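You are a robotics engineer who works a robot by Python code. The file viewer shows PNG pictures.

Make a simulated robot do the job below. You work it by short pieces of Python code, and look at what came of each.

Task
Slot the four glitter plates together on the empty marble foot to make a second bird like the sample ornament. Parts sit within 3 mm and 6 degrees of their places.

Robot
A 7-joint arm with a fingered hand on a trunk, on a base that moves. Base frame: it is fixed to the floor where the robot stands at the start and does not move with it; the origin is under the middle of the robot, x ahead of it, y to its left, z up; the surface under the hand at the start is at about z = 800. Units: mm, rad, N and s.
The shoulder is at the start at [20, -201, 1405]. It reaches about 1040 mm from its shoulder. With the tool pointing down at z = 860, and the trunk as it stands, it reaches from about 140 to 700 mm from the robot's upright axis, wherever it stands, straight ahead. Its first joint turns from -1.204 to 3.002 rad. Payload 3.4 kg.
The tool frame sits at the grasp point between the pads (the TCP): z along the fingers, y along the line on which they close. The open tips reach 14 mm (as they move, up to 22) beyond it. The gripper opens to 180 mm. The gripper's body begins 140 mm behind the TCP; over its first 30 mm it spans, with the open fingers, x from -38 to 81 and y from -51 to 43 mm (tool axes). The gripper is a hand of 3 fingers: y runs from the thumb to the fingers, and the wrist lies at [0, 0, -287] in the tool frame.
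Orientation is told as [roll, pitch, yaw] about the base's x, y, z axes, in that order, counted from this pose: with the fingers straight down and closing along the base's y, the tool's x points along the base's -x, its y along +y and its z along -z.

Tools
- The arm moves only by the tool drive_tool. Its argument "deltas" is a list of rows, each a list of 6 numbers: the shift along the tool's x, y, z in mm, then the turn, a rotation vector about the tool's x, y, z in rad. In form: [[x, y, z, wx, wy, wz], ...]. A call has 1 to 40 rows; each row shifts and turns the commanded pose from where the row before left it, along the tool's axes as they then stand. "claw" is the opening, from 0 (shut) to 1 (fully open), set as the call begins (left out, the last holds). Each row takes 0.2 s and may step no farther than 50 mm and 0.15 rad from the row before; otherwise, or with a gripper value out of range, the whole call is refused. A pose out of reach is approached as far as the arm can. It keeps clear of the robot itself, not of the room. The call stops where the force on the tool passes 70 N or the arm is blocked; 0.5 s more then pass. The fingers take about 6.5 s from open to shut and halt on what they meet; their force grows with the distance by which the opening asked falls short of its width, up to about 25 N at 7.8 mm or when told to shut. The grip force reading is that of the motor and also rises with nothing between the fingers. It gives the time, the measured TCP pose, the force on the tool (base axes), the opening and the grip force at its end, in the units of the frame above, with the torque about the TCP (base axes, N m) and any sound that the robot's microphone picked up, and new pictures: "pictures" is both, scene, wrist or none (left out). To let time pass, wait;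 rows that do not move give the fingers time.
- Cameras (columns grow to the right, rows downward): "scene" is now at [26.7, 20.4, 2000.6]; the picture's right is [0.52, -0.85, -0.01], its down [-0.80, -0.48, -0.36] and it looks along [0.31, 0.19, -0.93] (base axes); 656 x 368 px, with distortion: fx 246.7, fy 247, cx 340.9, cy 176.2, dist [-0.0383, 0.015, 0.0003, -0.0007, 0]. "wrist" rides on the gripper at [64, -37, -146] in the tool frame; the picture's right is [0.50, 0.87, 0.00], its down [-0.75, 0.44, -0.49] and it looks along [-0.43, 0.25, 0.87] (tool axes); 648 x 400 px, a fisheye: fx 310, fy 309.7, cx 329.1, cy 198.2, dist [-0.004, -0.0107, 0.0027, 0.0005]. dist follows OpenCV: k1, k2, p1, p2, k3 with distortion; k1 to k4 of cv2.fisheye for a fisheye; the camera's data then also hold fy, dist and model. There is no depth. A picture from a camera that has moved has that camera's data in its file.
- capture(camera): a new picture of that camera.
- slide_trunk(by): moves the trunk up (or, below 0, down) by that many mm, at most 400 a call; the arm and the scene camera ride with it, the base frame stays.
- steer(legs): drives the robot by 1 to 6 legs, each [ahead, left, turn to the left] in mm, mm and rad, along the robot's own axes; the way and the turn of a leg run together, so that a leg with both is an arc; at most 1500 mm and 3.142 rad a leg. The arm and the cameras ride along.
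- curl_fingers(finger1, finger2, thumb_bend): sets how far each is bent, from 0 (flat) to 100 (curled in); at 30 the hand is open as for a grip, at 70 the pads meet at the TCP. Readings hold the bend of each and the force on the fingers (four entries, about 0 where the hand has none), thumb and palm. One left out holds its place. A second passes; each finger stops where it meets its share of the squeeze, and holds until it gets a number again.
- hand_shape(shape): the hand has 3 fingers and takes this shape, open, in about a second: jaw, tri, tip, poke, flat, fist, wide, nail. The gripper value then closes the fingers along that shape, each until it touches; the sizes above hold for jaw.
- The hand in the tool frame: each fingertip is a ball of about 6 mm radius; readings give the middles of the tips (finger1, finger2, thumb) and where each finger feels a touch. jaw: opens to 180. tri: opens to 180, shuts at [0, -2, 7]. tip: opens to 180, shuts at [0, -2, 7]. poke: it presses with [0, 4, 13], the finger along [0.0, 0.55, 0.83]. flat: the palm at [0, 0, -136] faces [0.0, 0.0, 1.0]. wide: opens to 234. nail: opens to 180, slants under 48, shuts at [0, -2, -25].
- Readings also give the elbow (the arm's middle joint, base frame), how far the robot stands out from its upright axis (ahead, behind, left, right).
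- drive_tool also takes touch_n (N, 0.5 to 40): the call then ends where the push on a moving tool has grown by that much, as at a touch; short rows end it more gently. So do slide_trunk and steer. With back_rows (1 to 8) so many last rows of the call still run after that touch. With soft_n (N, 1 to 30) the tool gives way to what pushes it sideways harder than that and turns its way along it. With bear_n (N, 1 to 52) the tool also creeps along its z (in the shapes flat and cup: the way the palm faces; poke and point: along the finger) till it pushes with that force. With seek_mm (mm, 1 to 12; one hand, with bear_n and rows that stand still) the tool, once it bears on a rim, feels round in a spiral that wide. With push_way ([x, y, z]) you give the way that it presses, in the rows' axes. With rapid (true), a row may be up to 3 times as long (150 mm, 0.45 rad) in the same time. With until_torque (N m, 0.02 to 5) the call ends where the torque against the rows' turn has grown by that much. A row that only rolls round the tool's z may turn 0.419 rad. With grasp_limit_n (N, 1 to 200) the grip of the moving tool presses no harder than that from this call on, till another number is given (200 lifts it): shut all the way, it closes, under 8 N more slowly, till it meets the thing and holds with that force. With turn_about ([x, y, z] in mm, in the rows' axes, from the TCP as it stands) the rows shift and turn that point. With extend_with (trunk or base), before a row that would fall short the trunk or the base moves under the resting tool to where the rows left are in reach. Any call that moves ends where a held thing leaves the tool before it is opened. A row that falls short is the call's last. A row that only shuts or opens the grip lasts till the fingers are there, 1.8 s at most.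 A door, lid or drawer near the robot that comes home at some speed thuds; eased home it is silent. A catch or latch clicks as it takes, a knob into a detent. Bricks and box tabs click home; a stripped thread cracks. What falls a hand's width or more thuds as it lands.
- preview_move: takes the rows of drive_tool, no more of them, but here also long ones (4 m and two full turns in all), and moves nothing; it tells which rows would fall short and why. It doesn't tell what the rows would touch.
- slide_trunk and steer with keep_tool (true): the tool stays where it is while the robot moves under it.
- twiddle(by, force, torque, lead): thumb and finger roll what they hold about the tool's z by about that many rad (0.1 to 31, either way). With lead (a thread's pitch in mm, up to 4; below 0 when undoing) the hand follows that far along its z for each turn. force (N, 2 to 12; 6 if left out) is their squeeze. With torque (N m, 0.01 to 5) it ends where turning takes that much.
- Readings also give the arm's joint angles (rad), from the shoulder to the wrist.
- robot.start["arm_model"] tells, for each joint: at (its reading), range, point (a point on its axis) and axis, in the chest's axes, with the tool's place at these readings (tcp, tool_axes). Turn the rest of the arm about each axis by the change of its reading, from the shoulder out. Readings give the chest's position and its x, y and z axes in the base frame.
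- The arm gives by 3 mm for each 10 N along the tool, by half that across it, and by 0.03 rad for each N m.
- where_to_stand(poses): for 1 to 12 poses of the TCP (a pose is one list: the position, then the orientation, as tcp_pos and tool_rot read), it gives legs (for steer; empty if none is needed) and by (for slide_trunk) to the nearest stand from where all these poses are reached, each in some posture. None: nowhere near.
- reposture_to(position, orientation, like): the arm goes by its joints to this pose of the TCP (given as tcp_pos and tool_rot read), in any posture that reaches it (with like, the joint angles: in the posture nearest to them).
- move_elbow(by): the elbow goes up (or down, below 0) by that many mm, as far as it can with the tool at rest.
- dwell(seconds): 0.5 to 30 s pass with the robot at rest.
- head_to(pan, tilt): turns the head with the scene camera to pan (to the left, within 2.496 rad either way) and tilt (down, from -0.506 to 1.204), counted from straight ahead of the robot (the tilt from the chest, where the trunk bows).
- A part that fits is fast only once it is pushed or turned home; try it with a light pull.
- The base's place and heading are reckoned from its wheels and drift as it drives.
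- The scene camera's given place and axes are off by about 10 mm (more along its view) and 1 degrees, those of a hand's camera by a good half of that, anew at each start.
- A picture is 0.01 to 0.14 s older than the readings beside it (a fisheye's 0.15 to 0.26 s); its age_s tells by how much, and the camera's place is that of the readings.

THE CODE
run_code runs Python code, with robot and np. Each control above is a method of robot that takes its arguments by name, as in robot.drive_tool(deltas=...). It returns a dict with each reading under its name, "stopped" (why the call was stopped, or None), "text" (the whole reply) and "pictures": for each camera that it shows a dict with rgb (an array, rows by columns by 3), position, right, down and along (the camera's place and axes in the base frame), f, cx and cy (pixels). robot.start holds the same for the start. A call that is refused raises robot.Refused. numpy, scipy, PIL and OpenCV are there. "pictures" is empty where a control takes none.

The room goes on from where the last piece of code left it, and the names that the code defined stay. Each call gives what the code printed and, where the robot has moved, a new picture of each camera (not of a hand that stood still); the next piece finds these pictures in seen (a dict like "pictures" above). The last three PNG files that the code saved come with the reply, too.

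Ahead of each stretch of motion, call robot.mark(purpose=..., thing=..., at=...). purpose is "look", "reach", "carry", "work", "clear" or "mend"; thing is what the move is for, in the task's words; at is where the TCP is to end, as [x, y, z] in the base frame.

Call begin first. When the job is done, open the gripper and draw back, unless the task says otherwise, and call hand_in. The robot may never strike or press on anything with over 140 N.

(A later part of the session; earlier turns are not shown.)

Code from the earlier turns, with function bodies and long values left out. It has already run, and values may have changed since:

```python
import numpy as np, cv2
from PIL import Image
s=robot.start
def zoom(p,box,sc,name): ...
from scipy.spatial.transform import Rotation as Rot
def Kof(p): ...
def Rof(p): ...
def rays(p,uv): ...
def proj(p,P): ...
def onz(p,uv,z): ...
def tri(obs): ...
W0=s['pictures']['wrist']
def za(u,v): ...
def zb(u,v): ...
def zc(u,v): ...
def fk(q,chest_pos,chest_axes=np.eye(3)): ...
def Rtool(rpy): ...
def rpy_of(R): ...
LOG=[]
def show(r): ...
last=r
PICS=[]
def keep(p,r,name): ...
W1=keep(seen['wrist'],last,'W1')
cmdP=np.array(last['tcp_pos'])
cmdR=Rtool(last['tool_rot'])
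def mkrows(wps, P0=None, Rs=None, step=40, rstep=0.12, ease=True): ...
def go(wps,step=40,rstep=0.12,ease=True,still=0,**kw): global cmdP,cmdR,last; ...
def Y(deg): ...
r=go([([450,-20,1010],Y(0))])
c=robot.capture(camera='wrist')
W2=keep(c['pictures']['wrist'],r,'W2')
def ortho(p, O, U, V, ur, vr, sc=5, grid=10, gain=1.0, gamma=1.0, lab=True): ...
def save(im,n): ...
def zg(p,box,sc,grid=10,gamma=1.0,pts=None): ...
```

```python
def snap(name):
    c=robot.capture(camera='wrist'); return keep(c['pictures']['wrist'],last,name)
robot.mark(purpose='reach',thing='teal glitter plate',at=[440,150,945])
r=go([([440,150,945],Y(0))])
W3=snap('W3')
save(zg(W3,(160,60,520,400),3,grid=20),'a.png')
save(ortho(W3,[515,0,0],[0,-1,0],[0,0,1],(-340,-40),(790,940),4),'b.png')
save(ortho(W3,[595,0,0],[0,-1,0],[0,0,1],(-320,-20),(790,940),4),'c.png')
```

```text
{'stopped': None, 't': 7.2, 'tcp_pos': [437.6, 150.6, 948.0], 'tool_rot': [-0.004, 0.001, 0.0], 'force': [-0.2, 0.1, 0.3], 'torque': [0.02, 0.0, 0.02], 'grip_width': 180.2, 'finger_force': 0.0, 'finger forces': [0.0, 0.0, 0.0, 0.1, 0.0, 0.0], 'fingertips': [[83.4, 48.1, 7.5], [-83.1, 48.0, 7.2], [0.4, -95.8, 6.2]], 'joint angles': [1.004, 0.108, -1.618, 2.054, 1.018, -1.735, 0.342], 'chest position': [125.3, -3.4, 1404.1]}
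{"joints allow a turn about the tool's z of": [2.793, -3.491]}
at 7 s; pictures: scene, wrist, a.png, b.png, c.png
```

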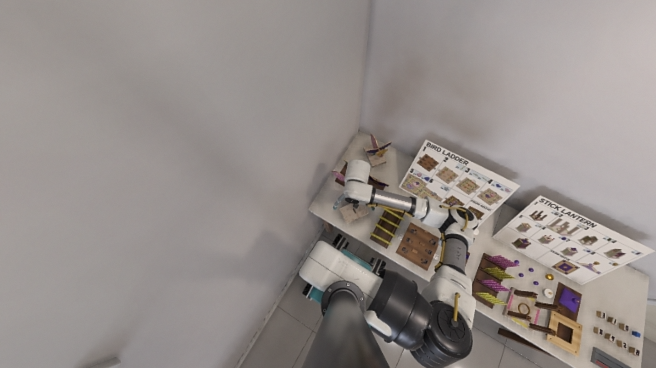

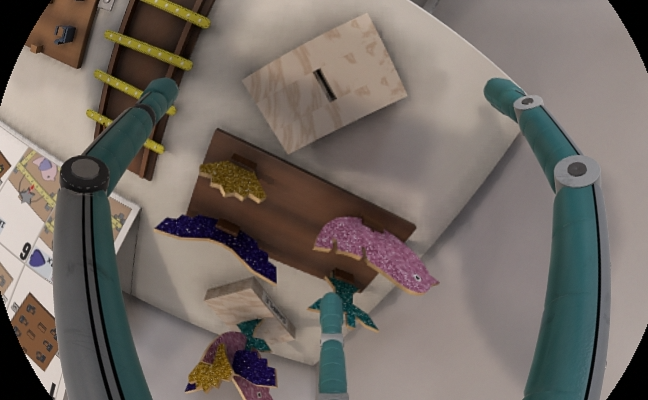

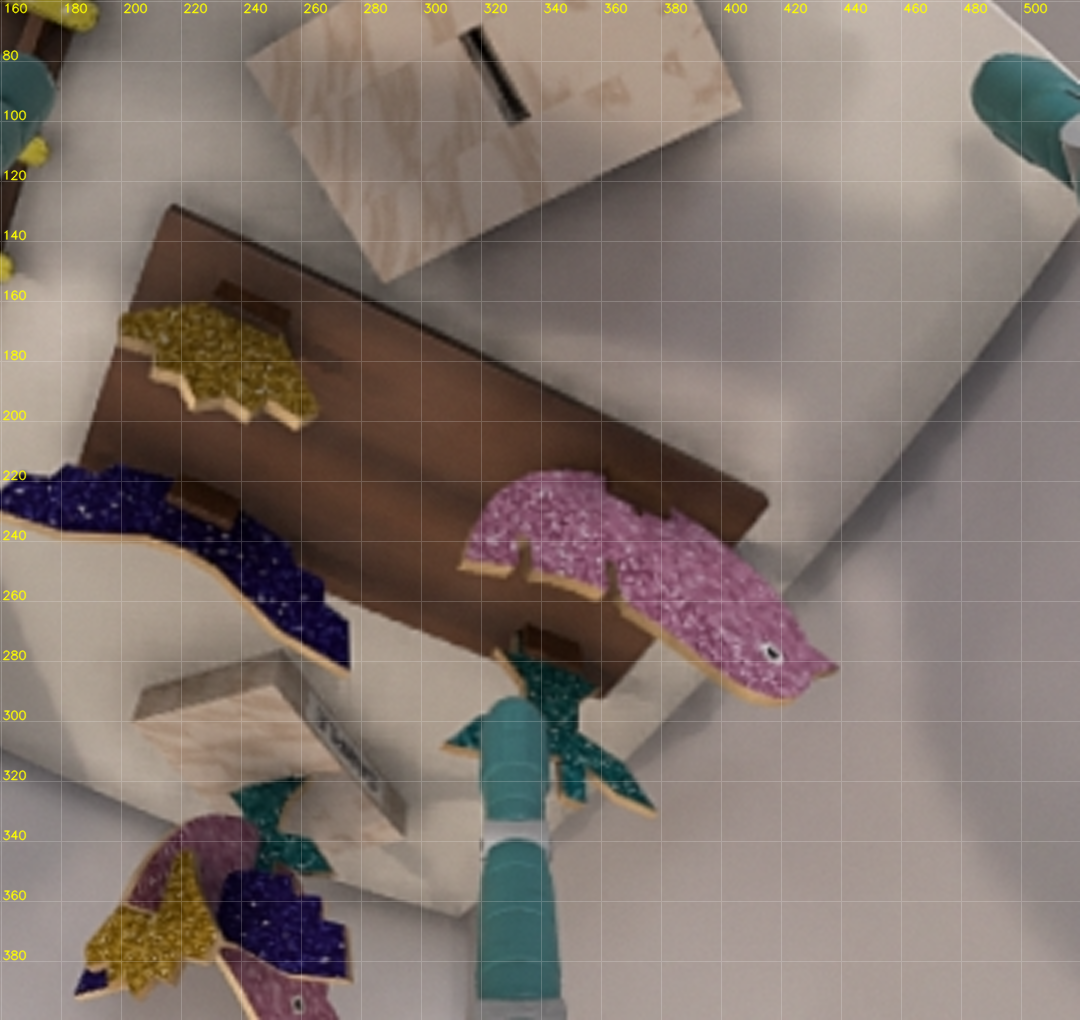

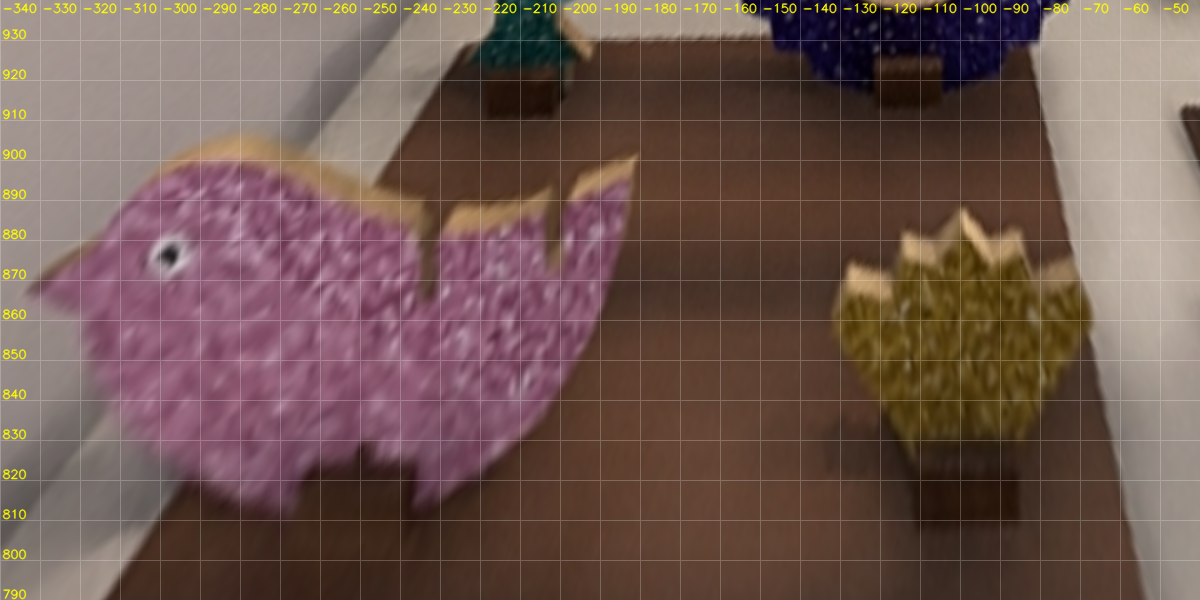

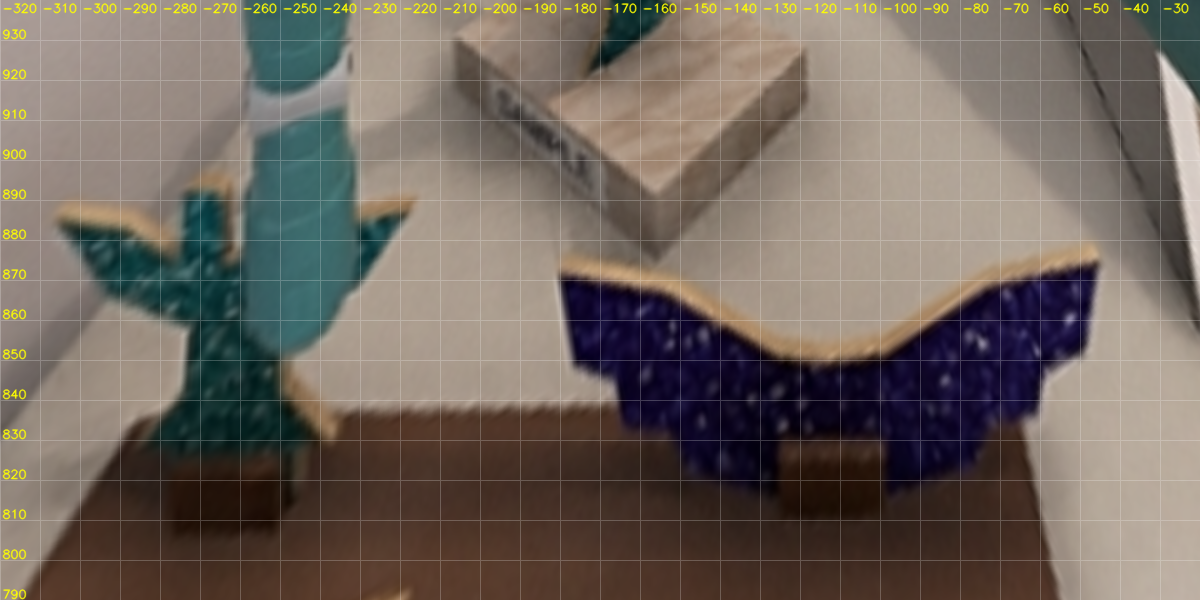

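```python
print('table left edge',onz(W3,[(520,128),(470,200),(425,255),(313,364)],800))
print('table left edge W2',onz(W2,[(552,190),(492,255),(393,350)],800))
for n,a,b in [('beak',(508,279),(438.5,282)),('teal leaf L',(465.5,317.5),(378,330)),('teal leaf R',(424,305),(307,309)),('wing R',(311,253),(154,228)),('wing L',(402.5,288),(275.5,285)),('rack c1',(362.5,170),(217.5,128)),('rack c2',(490,241),(415.5,226)),('foot',(421,192.5),(288,154))]:
    print(n,tri([(W2,a),(W3,b)]))
save(zg(W3,(230,0,420,165),6),'a.png')
save(zg(seen['scene'],(300,110,460,240),6),'b.png')
```

```text
table left edge [[333.03 337.19 800.  ]
 [436.64 342.4  800.  ]
 [528.27 345.32 800.  ]
 [831.91 345.42 800.  ]]
table left edge W2 [[367.36 344.11 800.  ]
 [516.31 335.71 800.  ]
 [810.6  346.33 800.  ]]
beak (array([512.74, 329.54, 868.58]), [array([-0. ,  1.1]), array([ 0. , -1.6])])
teal leaf L (array([594.53, 305.29, 884.96]), [array([0.1, 0.5]), array([-0.1, -0.7])])
teal leaf R (array([598.81, 218.6 , 885.19]), [array([0. , 0.7]), array([ 0. , -0.9])])
wing R (array([601.31,  43.4 , 868.61]), [array([-0.,  0.]), array([ 0., -0.])])
wing L (array([596.4 , 180.29, 870.96]), [array([-0. ,  1.2]), array([ 0.1, -1.6])])
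rack c1 (array([500.65,  58.59, 804.15]), [array([-0.1,  0.3]), array([ 0.1, -0.4])])
rack c2 (array([494.54, 298.69, 809.48]), [array([-0.1,  0.2]), array([ 0.1, -0.3])])
foot (array([482.66, 133.63, 823.74]), [array([-0.2,  0.8]), array([ 0.3, -1.1])])
at 7 s; pictures: a.png, b.png
```

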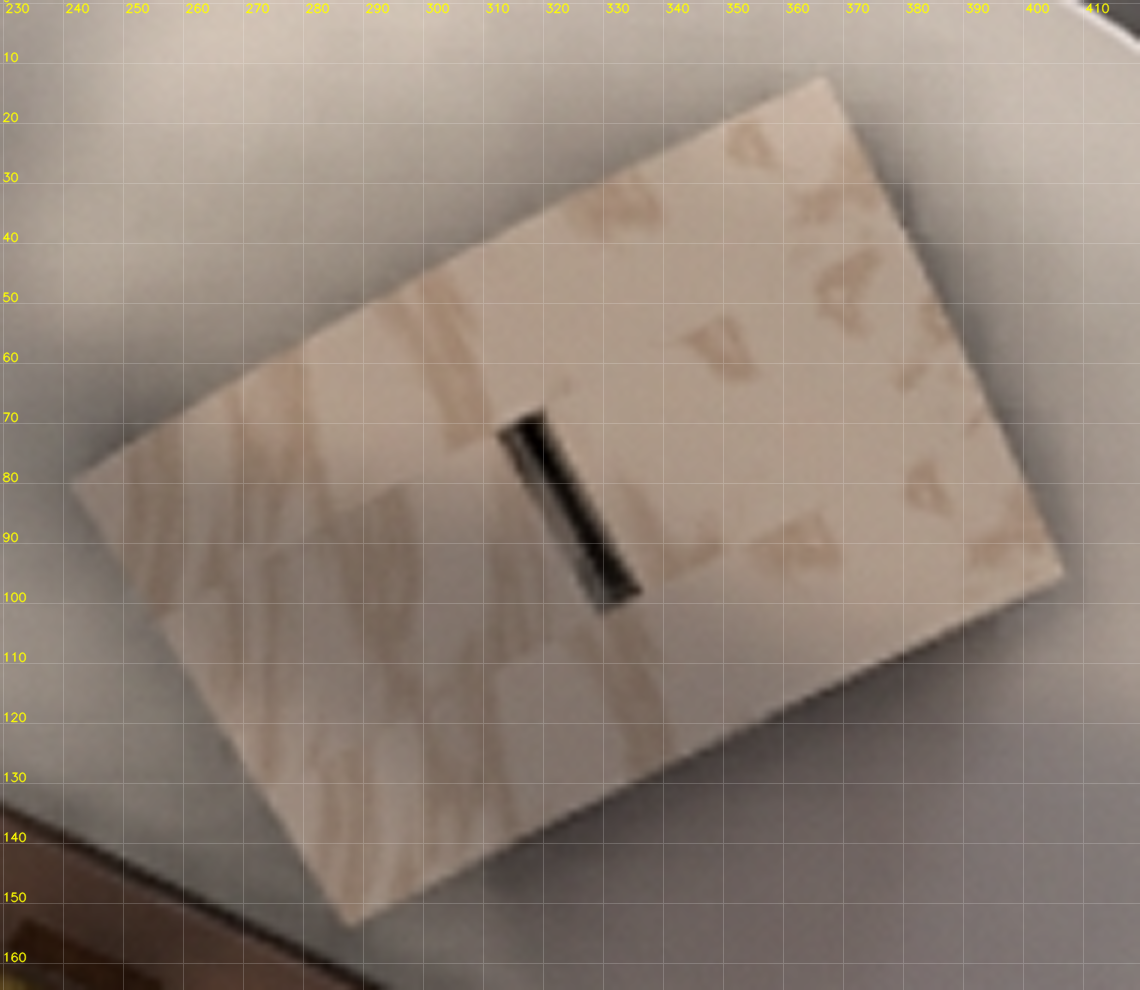

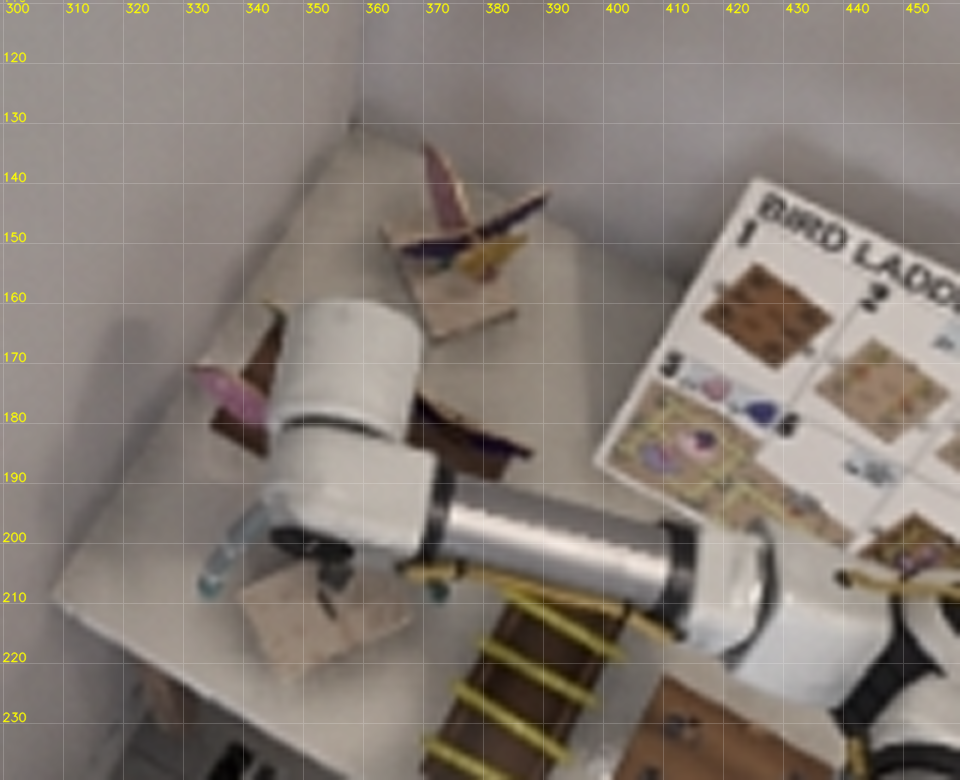

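```python
robot.mark(purpose='reach',thing='teal glitter plate',at=[530,205,950])
r=go([([530,205,950],Y(40))],claw=0.6)
W4=snap('W4')
save(zg(W4,(0,0,648,400),2,grid=20),'a.png')
```

```text
{'stopped': None, 't': 9.3, 'tcp_pos': [528.7, 206.5, 953.2], 'tool_rot': [0.005, -0.002, 0.698], 'force': [0.1, -0.2, 0.3], 'torque': [-0.01, -0.02, 0.01], 'grip_width': 110.3, 'finger_force': 0.0, 'finger forces': [0.0, 0.1, 0.0, 0.0, 0.1, 0.0], 'fingertips': [[53.1, 30.0, 7.7], [-53.3, 30.1, 8.2], [0.0, -60.7, 8.1]], 'joint angles': [1.166, -0.021, -1.634, 1.717, 1.159, -1.574, -0.52], 'chest position': [126.6, -1.4, 1404.6]}
{"joints allow a turn about the tool's z of": [3.84, -2.443]}
at 9 s; pictures: scene, wrist, a.png
```

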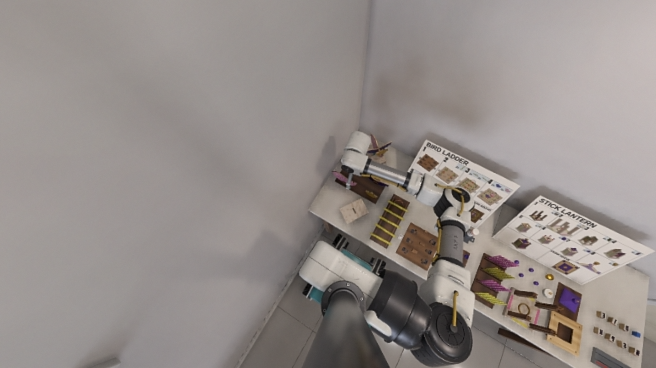

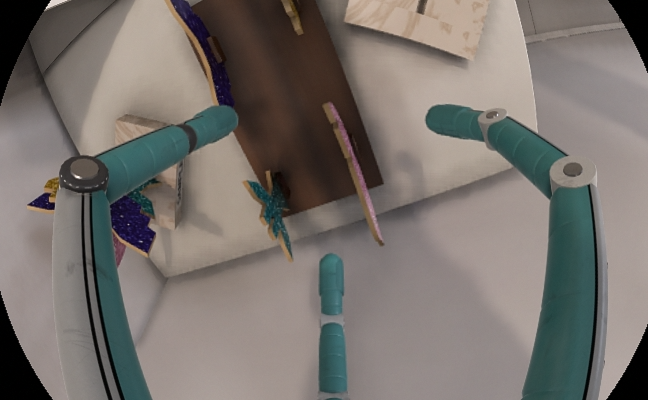

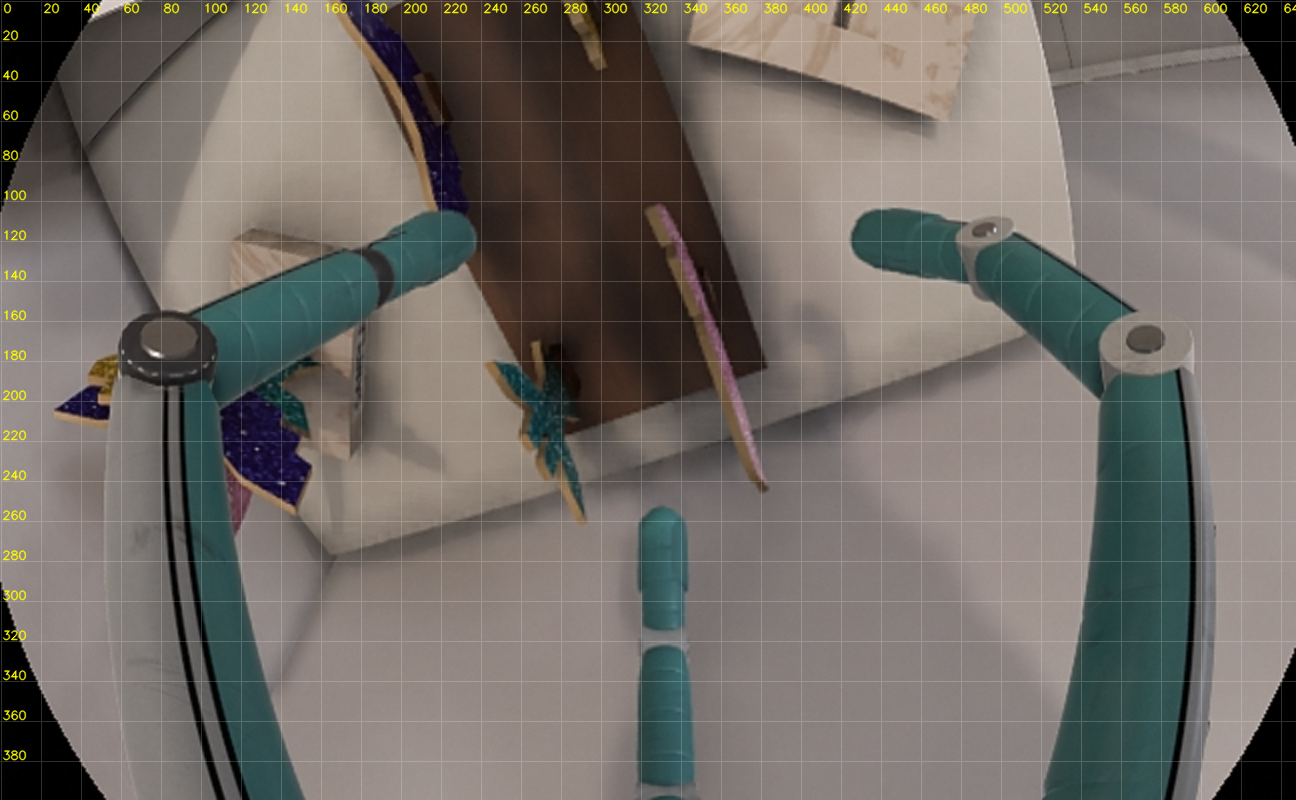

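```python
def toolcam(p):
    R=Rtool(p['rpy']); q=dict(p); q['position']=R.T@(p['position']-p['tcp'])
    for k in('right','down','along'): q[k]=R.T@p[k]
    return q
for p in (W1,W2,W3,W4):
    q=toolcam(p); print(q['position'],q['right'],q['down'],q['along'])
q=toolcam(W4)
print('tips proj',proj(q,W4['tips']),proj(toolcam(W3),W3['tips']))
n=np.array([-0.5,0.866,0])
for uv,off in [((573,170),-9),((597,170),-9),((606,260),-3),((604,330),-3)]:
    d=rays(q,uv)[0];t=(off-n@q['position'])/(n@d);X=q['position']+t*d;print(uv,X,X@[0.866,0.5,0])
print('baseboard',onz(W4,[(530,42),(615,29)],0),onz(W4,[(530,44),(615,31)],80))
for p,uvs in((W4,[(160,290),(150,312),(137,343)]),(W2,[(393,360),(393.5,395)]),(W0,[(490,372),(498,398)])):
    for uv in uvs:
        d=rays(p,uv)[0]; print(p['position'][:2],[ (x,round(p['position'][1]+d[1]/d[0]*(x-p['position'][0]),1)) for x in(835,850,865)])
save(zg(W4,(100,220,260,400),5,gamma=1.2),'a.png')
save(zg(W4,(490,0,648,110),6,gamma=1.2),'b.png')
```

```text
[  64.75  -36.65 -145.8 ] [ 0.5   0.87 -0.  ] [-0.75  0.44 -0.49] [-0.43  0.25  0.87]
[  64.75  -36.65 -145.2 ] [ 0.5   0.87 -0.  ] [-0.75  0.44 -0.49] [-0.43  0.25  0.87]
[  63.65  -36.28 -145.69] [ 0.5   0.87 -0.  ] [-0.75  0.43 -0.49] [-0.43  0.25  0.87]
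[  64.59  -35.69 -145.51] [ 0.5   0.87 -0.  ] [-0.75  0.43 -0.49] [-0.43  0.25  0.87]
tips proj [[426.15 124.99]
 [326.04 261.4 ]
 [226.96 126.44]] [[482.79  97.91]
 [327.91 297.44]
 [171.93  98.84]]
(573, 170) [ 75.36  33.12 -86.32] 81.81902104741219
(597, 170) [ 79.9   35.74 -91.34] 87.05948262067105
(606, 260) [  64.58   33.82 -111.7 ] 72.84121034377489
(604, 330) [  55.82   28.77 -125.54] 62.72385860691176
baseboard [[-267.59  338.63    0.  ]
 [-857.78  333.52    0.  ]] [[-209.68  331.41   80.  ]
 [-756.47  328.33   80.  ]]
[502.4 136.9] [(835, np.float64(341.8)), (850, np.float64(351.1)), (865, np.float64(360.3))]
[502.4 136.9] [(835, np.float64(343.4)), (850, np.float64(352.7)), (865, np.float64(362.0))]
[502.4 136.9] [(835, np.float64(345.6)), (850, np.float64(355.0)), (865, np.float64(364.4))]
[383.9 -57.8] [(835, np.float64(364.6)), (850, np.float64(378.7)), (865, np.float64(392.7))]
[383.9 -57.8] [(835, np.float64(351.6)), (850, np.float64(365.2)), (865, np.float64(378.8))]
[ 381.1 -450.1] [(835, np.float64(354.6)), (850, np.float64(381.2)), (865, np.float64(407.8))]
[ 381.1 -450.1] [(835, np.float64(350.2)), (850, np.float64(376.7)), (865, np.float64(403.1))]
at 9 s; pictures: a.png, b.png
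```

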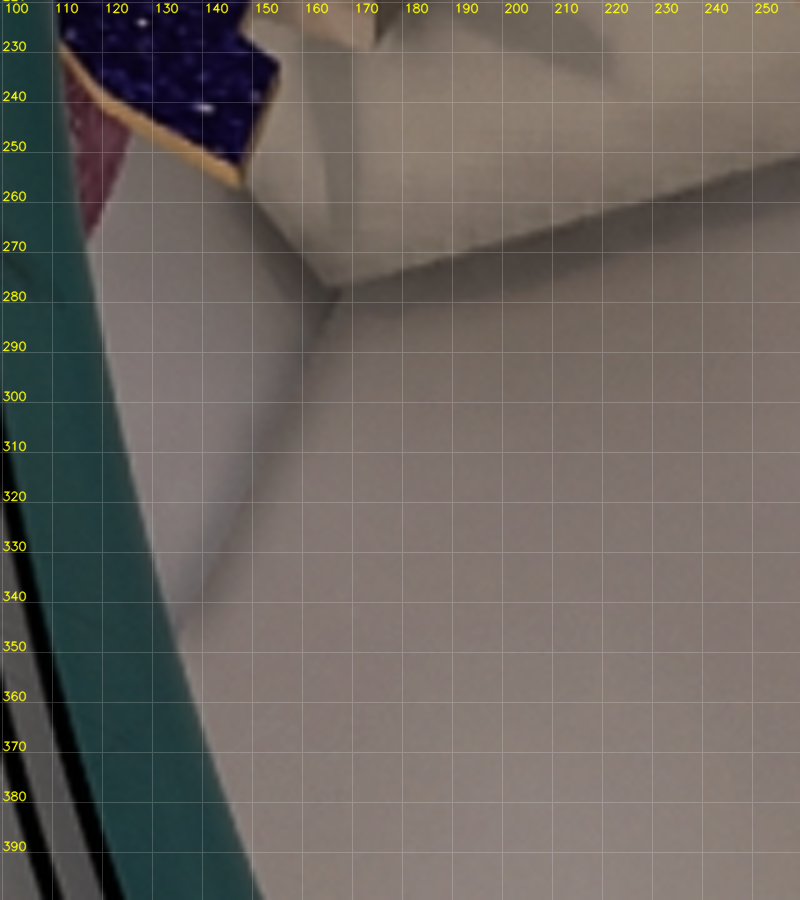

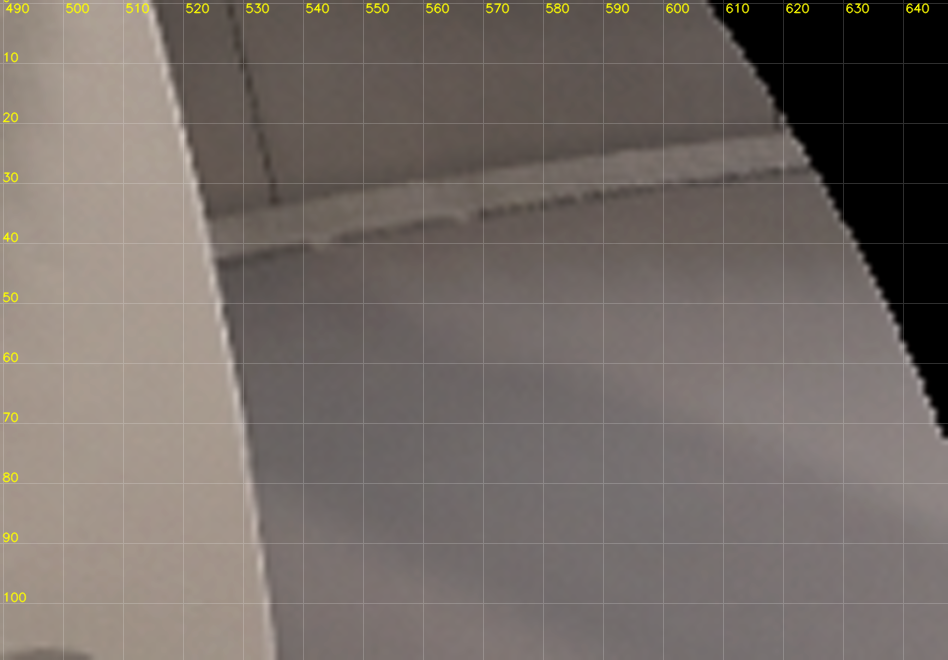

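```python
save(zg(W4,(335,0,500,70),7),'a.png')
save(zg(W4,(230,90,400,270),6,gamma=0.8),'b.png')
save(zg(W2,(385,85,515,200),8),'c.png')
```

```text
at 9 s; pictures: a.png, b.png, c.png
```

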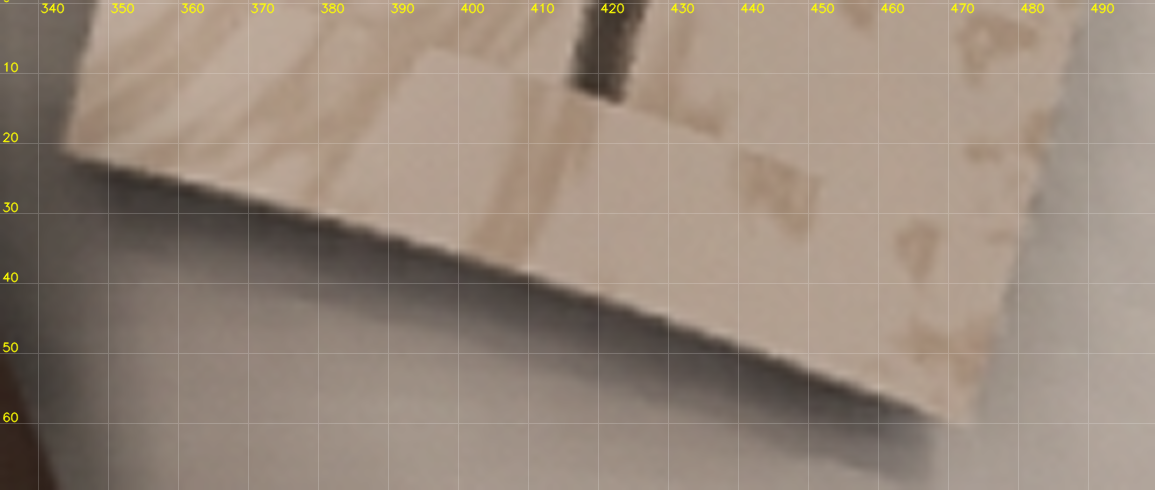

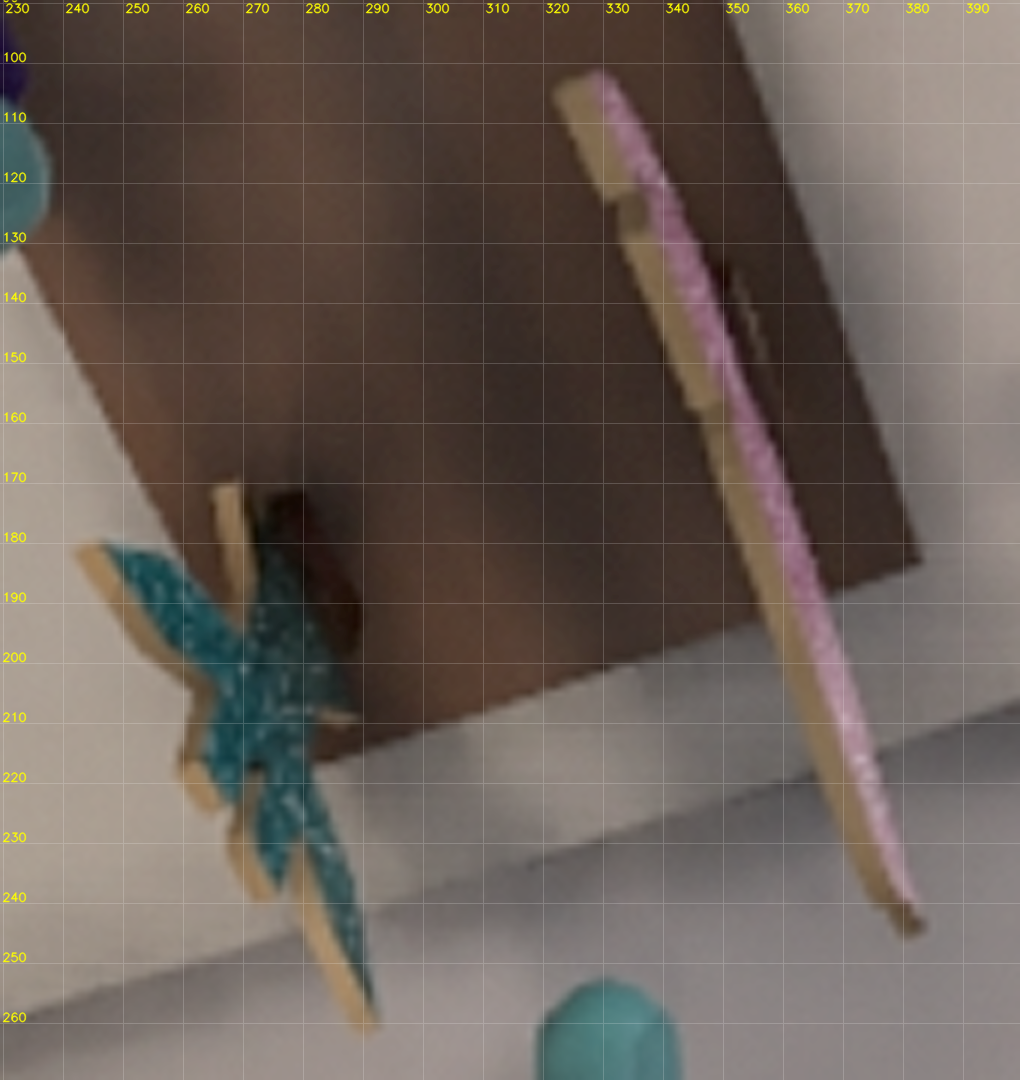

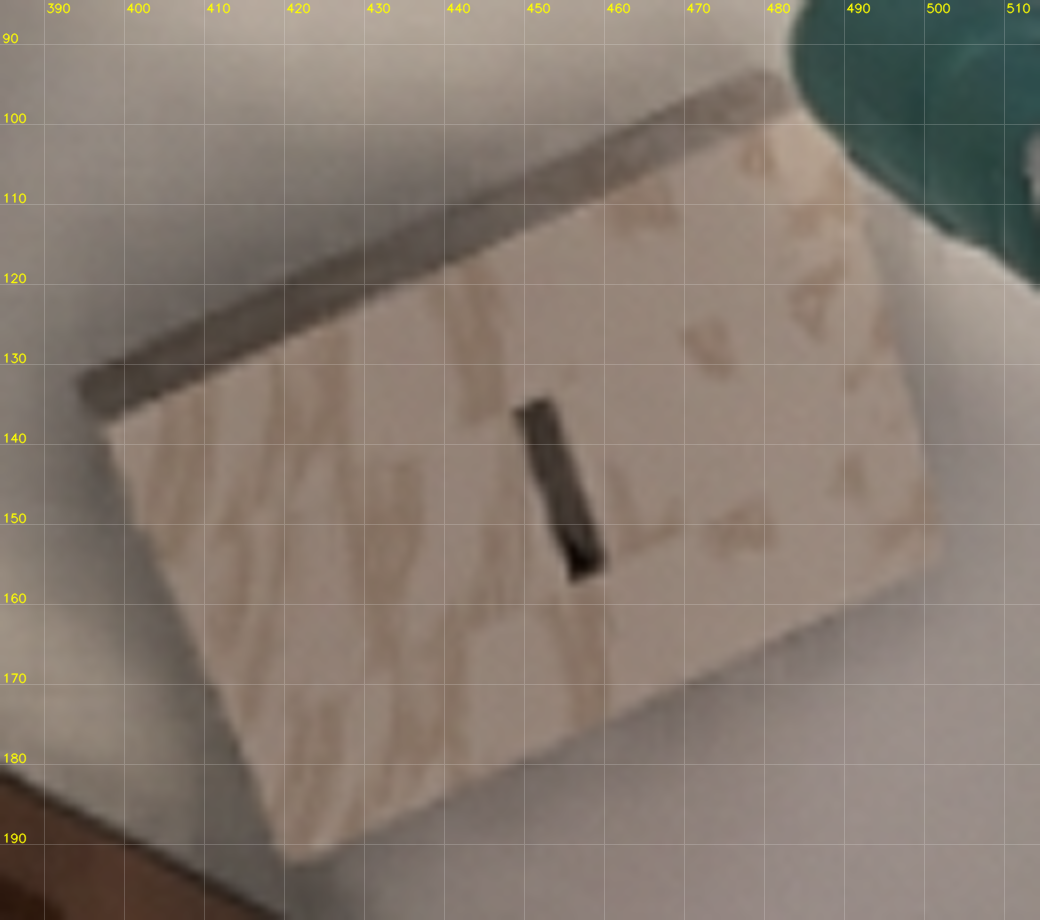

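```python
save(zg(W3,(295,205,450,345),7,gamma=0.8),'a.png')
save(zg(W3,(145,205,320,400),6,gamma=0.8),'b.png')
save(zg(W4,(20,105,200,290),6,gamma=0.8),'c.png')
```

```text
at 9 s; pictures: a.png, b.png, c.png
```

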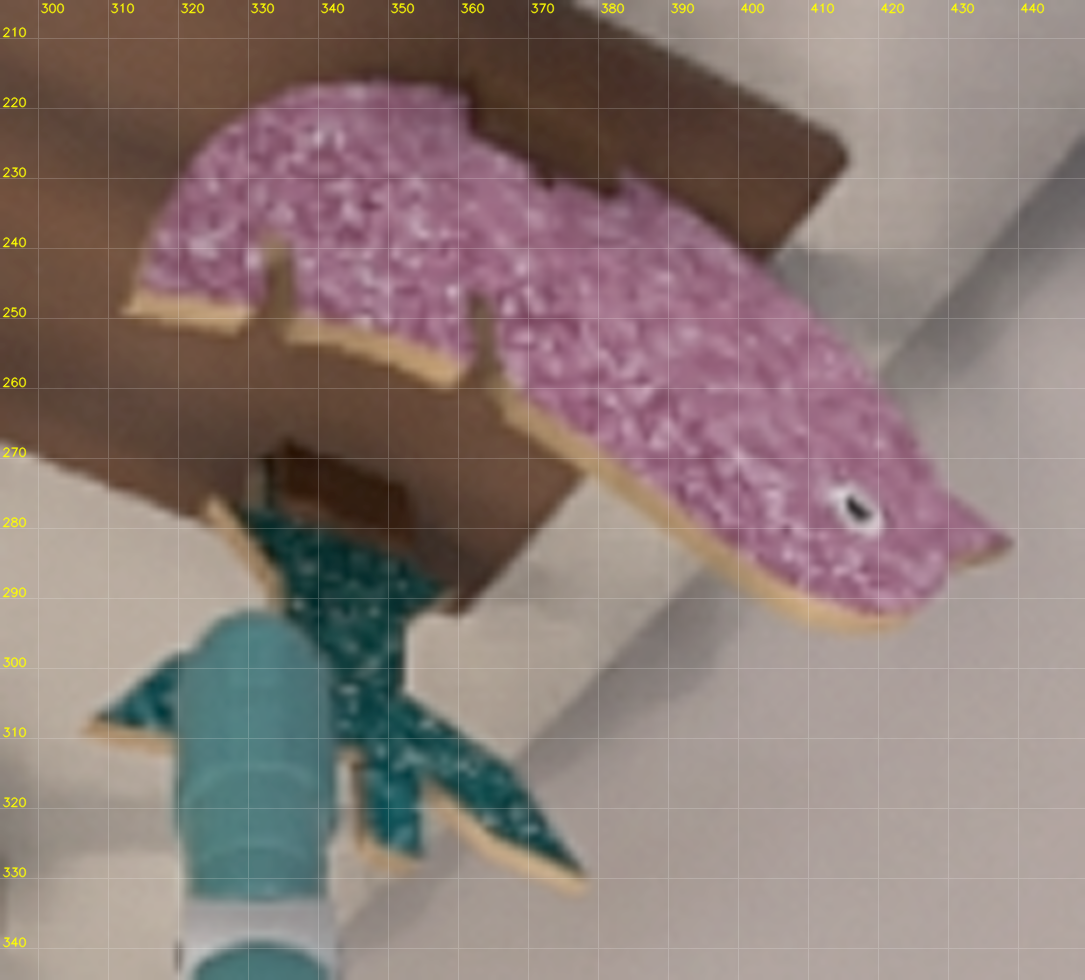

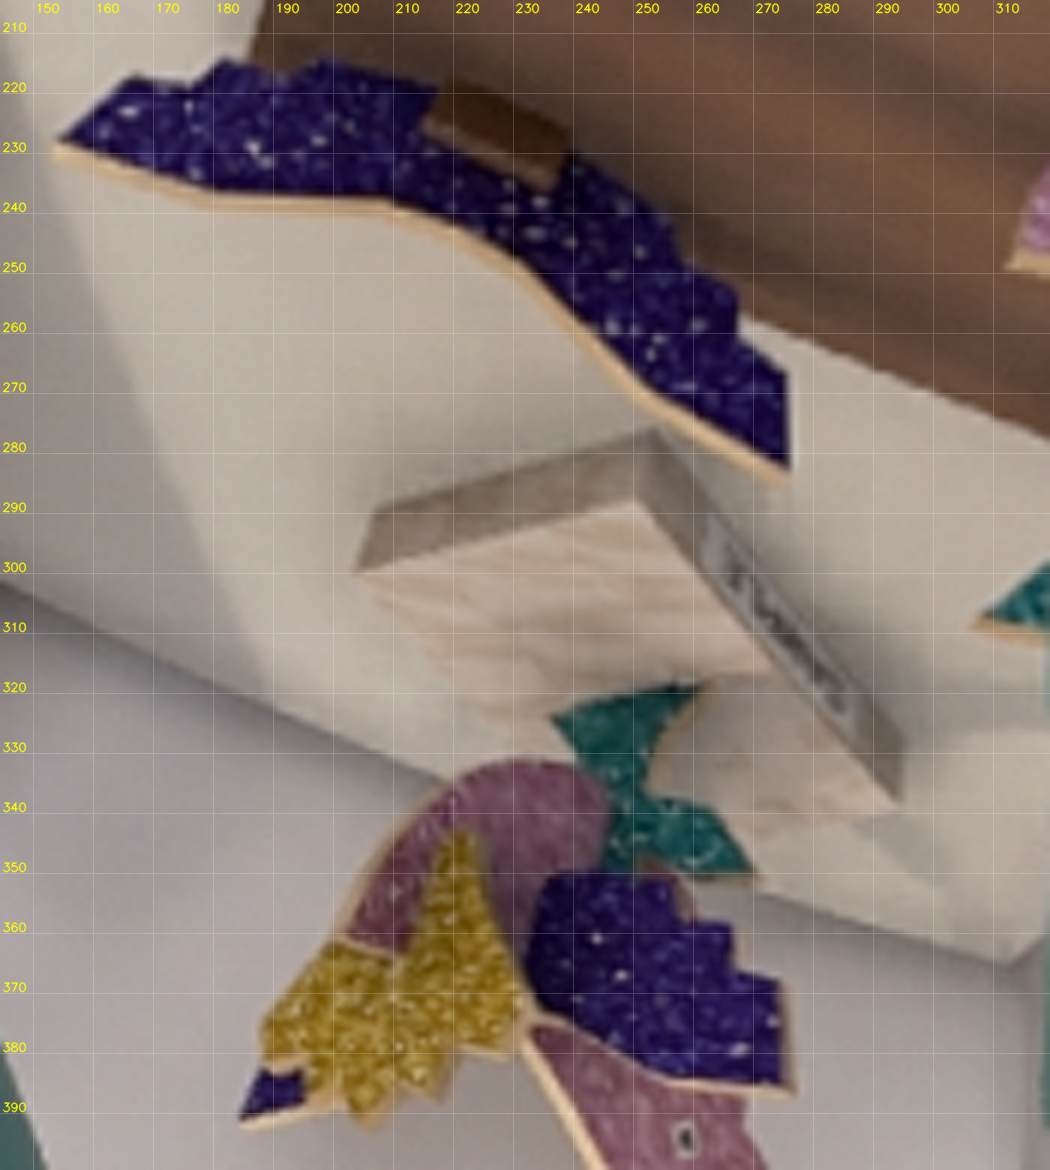

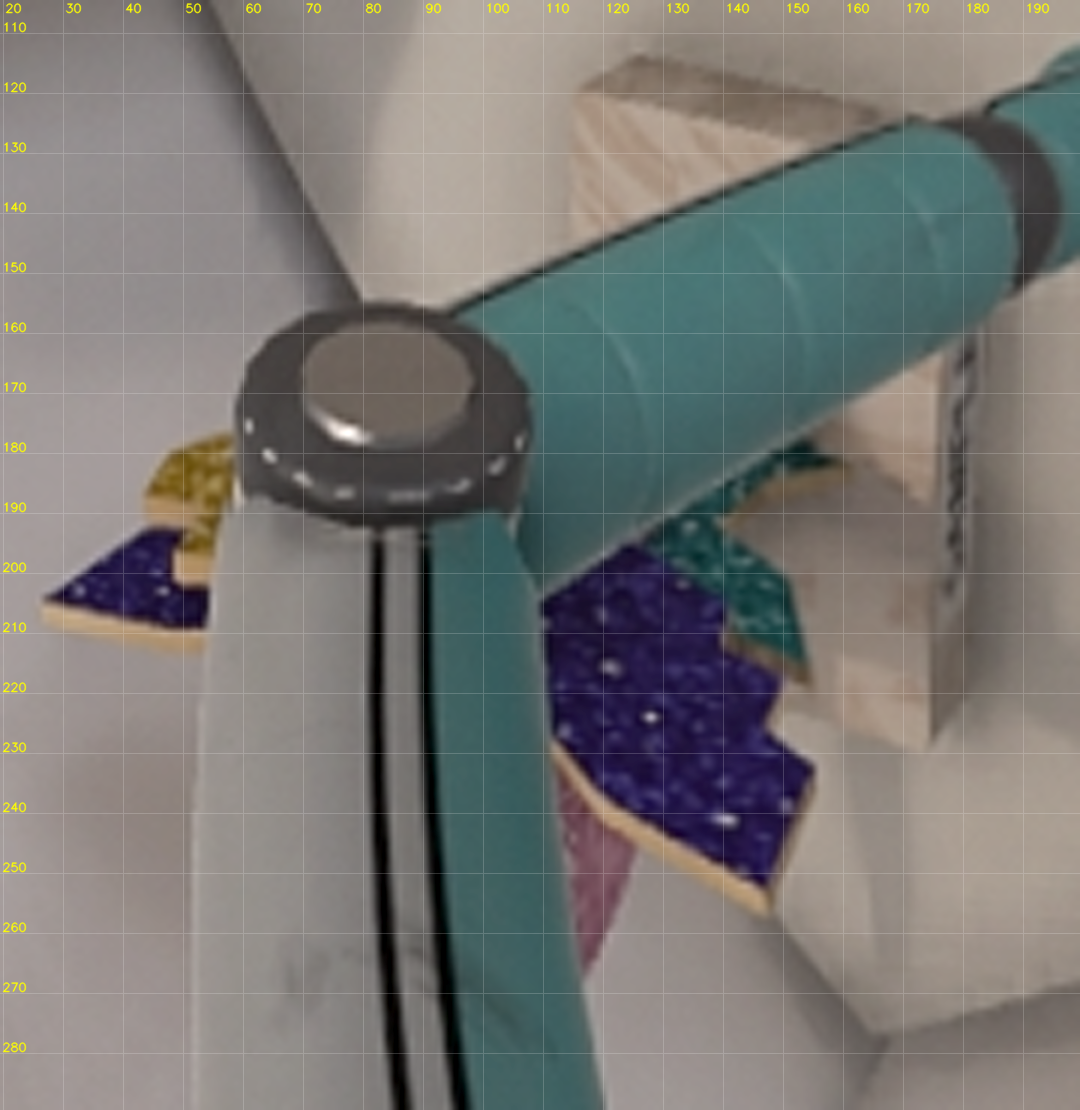

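```python
from scipy.optimize import least_squares
def Z(x0,y0,sc): return lambda X,Y_:(X/sc-.5+x0,Y_/sc-.5+y0)
w4a=Z(335,0,7);w4b=Z(230,90,6);w4c=Z(20,105,6);w3a=Z(230,0,6);w3b=Z(295,205,7);w3c=Z(145,205,6);w2a=Z(385,85,8);w2b=Z(300,170,5)
OBS={
'fA':{'W4':w4a(60,154),'W3':w3a(348,928),'W2':w2a(289,866)},
'fB':{'W4':w4a(970,428),'W3':w3a(1066,573),'W2':w2a(943,553)},
'fD':{'W3':w3a(69,484),'W2':w2a(101,427)},
's1':{'W4':w4a(567,88),'W3':w3a(603,616),'W2':w2a(573,584)},
's2':{'W4':w4a(623,105),'W3':w3a(643,593),'W2':w2a(607,569)},
's3':{'W3':w3a(541,407),'W2':w2a(549,395)},
's4':{'W3':w3a(496,432),'W2':w2a(513,409)},
'rc2':{'W4':w4b(923,563),'W3':w3b(851,160),'W2':w2b(952,358)},
'leafRf':{'W4':w4b(100,541),'W3':w3b(92,719),'W2':w2b(626,668)},
'leafLf':{'W4':w4b(381,1023),'W3':w3b(588,880),'W2':w2b(832,735)},
'tailb':{'W4':w4b(553,90),'W3':w3b(120,314)},
'beakf':{'W4':w4b(928,928),'W3':w3b(1012,538),'W2':w2b(1046,546)},
'wRf':{'W3':w3c(56,141),'W2':w2b(64,410)},
'wLf':{'W3':w3c(791,473),'W2':w2b(516,589)},
'sfA':{'W3':w3c(355,571),'W4':w4c(574,97)},
'sfA0':{'W3':w3c(374,510),'W4':w4c(640,54),'W2':w2b(90,632)},
'sfB':{'W3':w3c(636,500),'W2':w2b(324,615)},
'sfB0':{'W3':w3c(657,428),'W2':w2b(316,565)},
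'sfC':{'W3':w3c(899,808),'W4':w4c(929,751),'W2':w2b(428,802)},
'swL':{'W3':w3c(781,1086),'W4':w4c(767,896),'W2':w2b(507,983)},
'swR':{'W3':w3c(239,1121),'W4':w4c(42,600),'W2':w2b(53,1079)},
'tabc':{'W3':w3c(1012,966),'W4':w4c(872,1036)},
}
PD=lambda:{p['name']:p for p in PICS}
CAL=np.zeros(6)
def cal(p,c=None):
    c=CAL if c is None else c
    R=Rof(p); q=dict(p); q['position']=p['position']+R@c[:3]
    R2=R@Rot.from_rotvec(c[3:6]).as_matrix(); q['right'],q['down'],q['along']=R2.T
    return q
def ba(verbose=True):
    D=PD(); names=list(OBS)
    X0=np.array([tri([(cal(D[k]),uv) for k,uv in OBS[n].items()])[0] for n in names])
    def res(x):
        C={k:cal(D[k],x[:6]) for k in set(k for n in names for k in OBS[n])}
        out=[x[:3]/4,x[3:6]/0.008]
        for i,n in enumerate(names):
            for k,uv in OBS[n].items(): out.append((proj(C[k],x[6+3*i:9+3*i])[0]-uv)/0.35)
        return np.concatenate(out)
    o=least_squares(res,np.r_[CAL,X0.ravel()],loss='soft_l1',x_scale='jac')
    cov=np.linalg.inv(o.jac.T@o.jac); print('cal',o.x[:3],np.degrees(o.x[3:6]),'sd',np.sqrt(np.diag(cov))[:3],np.degrees(np.sqrt(np.diag(cov))[3:6]))
    PT={n:o.x[6+3*i:9+3*i] for i,n in enumerate(names)}
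    if verbose:
        for n in names: print(n,PT[n],{k:tuple(np.round(proj(cal(D[k],o.x[:6]),PT[n])[0]-uv,1).tolist()) for k,uv in OBS[n].items()})
    return o.x[:6],PT
CAL,PT=ba()
```

```text
cal [-4.9   2.87  1.51] [-0.49  0.12  0.57] sd [0.55 2.39 4.02] [0.13 0.13 0.11]
fA [490.12 132.58 826.28] {'W4': (0.2, 0.1), 'W3': (-0.1, 0.1), 'W2': (-0.1, -0.1)}
fB [386.92 198.03 826.37] {'W4': (-0.6, -0.2), 'W3': (0.2, -0.1), 'W2': (0.6, 0.1)}
fD [446.4   64.36 826.72] {'W3': (-0.0, 0.1), 'W2': (0.0, -0.1)}
s1 [427.78 142.61 826.87] {'W4': (0.2, 0.3), 'W3': (-0.2, -0.1), 'W2': (-0.2, 0.1)}
s2 [421.91 146.05 827.54] {'W4': (-0.2, -0.1), 'W3': (-0.0, 0.1), 'W2': (0.4, -0.2)}
s3 [405.42 120.02 826.58] {'W3': (-0.1, 0.2), 'W2': (0.2, -0.4)}
s4 [411.15 116.16 827.52] {'W3': (0.1, -0.2), 'W2': (-0.1, 0.3)}
rc2 [503.97 299.71 812.22] {'W4': (0.0, 0.1), 'W3': (-0.1, 0.0), 'W2': (0.1, -0.2)}
leafRf [603.74 216.03 887.44] {'W4': (-0.1, 0.0), 'W3': (-0.0, -0.2), 'W2': (0.2, 0.1)}
leafLf [602.3  303.66 888.28] {'W4': (0.1, 0.1), 'W3': (-0.2, -0.4), 'W2': (-0.0, 0.3)}
tailb [526.96 181.07 895.82] {'W4': (-0.0, -0.0), 'W3': (0.0, 0.0)}
beakf [520.98 329.35 871.8 ] {'W4': (0.1, -0.0), 'W3': (0.1, -0.1), 'W2': (-0.3, 0.4)}
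wRf [604.83  41.87 871.34] {'W3': (-0.0, 0.1), 'W2': (0.0, -0.2)}
wLf [603.64 179.12 871.54] {'W3': (0.0, -0.0), 'W2': (0.0, 0.0)}
sfA [741.68 118.68 823.16] {'W3': (0.1, 0.0), 'W4': (-0.1, -0.1)}
sfA0 [735.62 117.93 807.6 ] {'W3': (0.4, -0.3), 'W4': (-0.3, -0.1), 'W2': (0.1, 0.2)}
sfB [673.04 167.15 828.21] {'W3': (-0.0, 0.1), 'W2': (0.0, -0.1)}
sfB0 [675.09 168.13 803.75] {'W3': (-0.0, 0.1), 'W2': (0.0, -0.1)}
sfC [746.28 262.89 828.06] {'W3': (-0.1, -0.5), 'W4': (0.1, 0.0), 'W2': (0.0, 1.7)}
swL [675.07 216.69 950.13] {'W3': (0.7, 0.7), 'W4': (0.1, -0.5), 'W2': (-0.3, 0.2)}
swR [782.99 133.41 949.78] {'W3': (-0.1, -0.0), 'W4': (-0.0, 0.1), 'W2': (0.1, -0.1)}
tabc [835.38 337.76 810.62] {'W3': (-1.2, -0.2), 'W4': (0.2, 0.4)}
at 9 s; pictures: none, as the robot has not moved
```

```python
# nominal mount -> tool pose from the camera's data
qs=[toolcam(p) for p in (W1,W2,W3,W4)]
ta=np.arctan2(0.4924,0.8703)
Mr=np.array([0.5,np.sqrt(3)/2,0]); Mh=np.array([-np.sqrt(3)/2,0.5,0])
Ma=Mh*np.sin(ta)+np.array([0,0,np.cos(ta)]); MR=np.array([Mr,np.cross(Ma,Mr),Ma]).T; MP=np.array([64.09,-37,-146.])
print([np.degrees(Rot.from_matrix(MR.T@Rof(q)).as_rotvec()) for q in qs])
def toolpose(p):
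    R=Rof(p)@MR.T; return p['position']-R@MP,R
def sync(p=None):
    global cmdP,cmdR
    if p is None: p=robot.capture(camera='wrist')['pictures']['wrist']
    cmdP,cmdR=toolpose(p); return cmdP,np.degrees(rpy_of(cmdR))
print(sync(W4),W4['tcp'],np.degrees(W4['rpy']))
def YT(yaw,tilt): return Y(yaw)@Rot.from_rotvec([0,np.radians(-tilt),0]).as_matrix()
Rg=YT(90.7,8); print(Rg)
assert Rg[1,2]>0.1
print(robot.preview_move(deltas=mkrows([([602.4,258.8,932],Rg),([602.4,258.8,872],Rg)]))['text'])
# clearance of knuckles to wall / sample wing along the way
def handpts(P,R,w):
    out=[]
    for a in (30,150,270):
        e=np.array([np.cos(np.radians(a)),np.sin(np.radians(a)),0])
        for f in np.linspace(0,1,8): out.append(P+R@(e*(82*(1-f)+(w/2+6)*f)+[0,0,-87*(1-f)+7*f]))
    out.append(P+R@np.array([64,-37,-135]))
    return np.array(out)
wing=np.linspace(PT['swL'],PT['swR'],30)
def chk(wps,w0,w1):
    rows=mkrows(wps,step=20,rstep=0.1);P=cmdP.copy();R=cmdR.copy()
    for i,r_ in enumerate(rows):
        P=P+R@r_[:3];R=R@Rot.from_rotvec(r_[3:]).as_matrix();H=handpts(P,R,max(w1,w0-5.5*i))
        print(P,'wall',round(343-H[:,1].max()-10),'wing',round(min(np.linalg.norm(H-(w-[0,0,dz]),axis=1).min() for w in wing for dz in(0,10,20))-10))
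chk([([580,250,950],YT(70,8)),([602.4,258.8,932],Rg),([602.4,258.8,872],Rg)],110,36)
```

```text
[array([-0.03,  0.14, -0.01]), array([-0.05,  0.13, -0.01]), array([-0.03,  0.16,  0.11]), array([-0.1 ,  0.03,  0.08])]
(array([527.48, 207.44, 952.84]), array([ 0.39, -0.17, 39.94])) [528.7 206.5 953.2] [ 0.29 -0.11 39.99]
[[ 0.01 -1.   -0.  ]
 [-0.99 -0.01  0.14]
 [-0.14  0.   -0.99]]
every row is in reach
fingertips at the last pose, as now bent (base frame): [[574.0, 205.0, 857.0], [573.0, 310.0, 871.0], [665.0, 259.0, 864.0]]
[531.97 211.08 952.6 ] wall 45 wing 103
[540.94 218.35 952.11] wall 38 wing 88
[549.92 225.62 951.63] wall 31 wing 73
[558.89 232.9  951.14] wall 25 wing 60
[567.87 240.17 950.66] wall 20 wing 49
[576.84 247.44 950.17] wall 16 wing 41
[583.72 251.46 947.01] wall 14 wing 36
[589.45 253.71 942.4 ] wall 14 wing 33
[595.19 255.97 937.79] wall 15 wing 32
[600.92 258.22 933.19] wall 16 wing 34
[602.4  258.8  918.26] wall 16 wing 31
[602.4  258.8  899.75] wall 16 wing 26
[602.4  258.8  881.25] wall 16 wing 23
[602.4 258.8 872. ] wall 16 wing 23
at 9 s; pictures: scene, wrist
```

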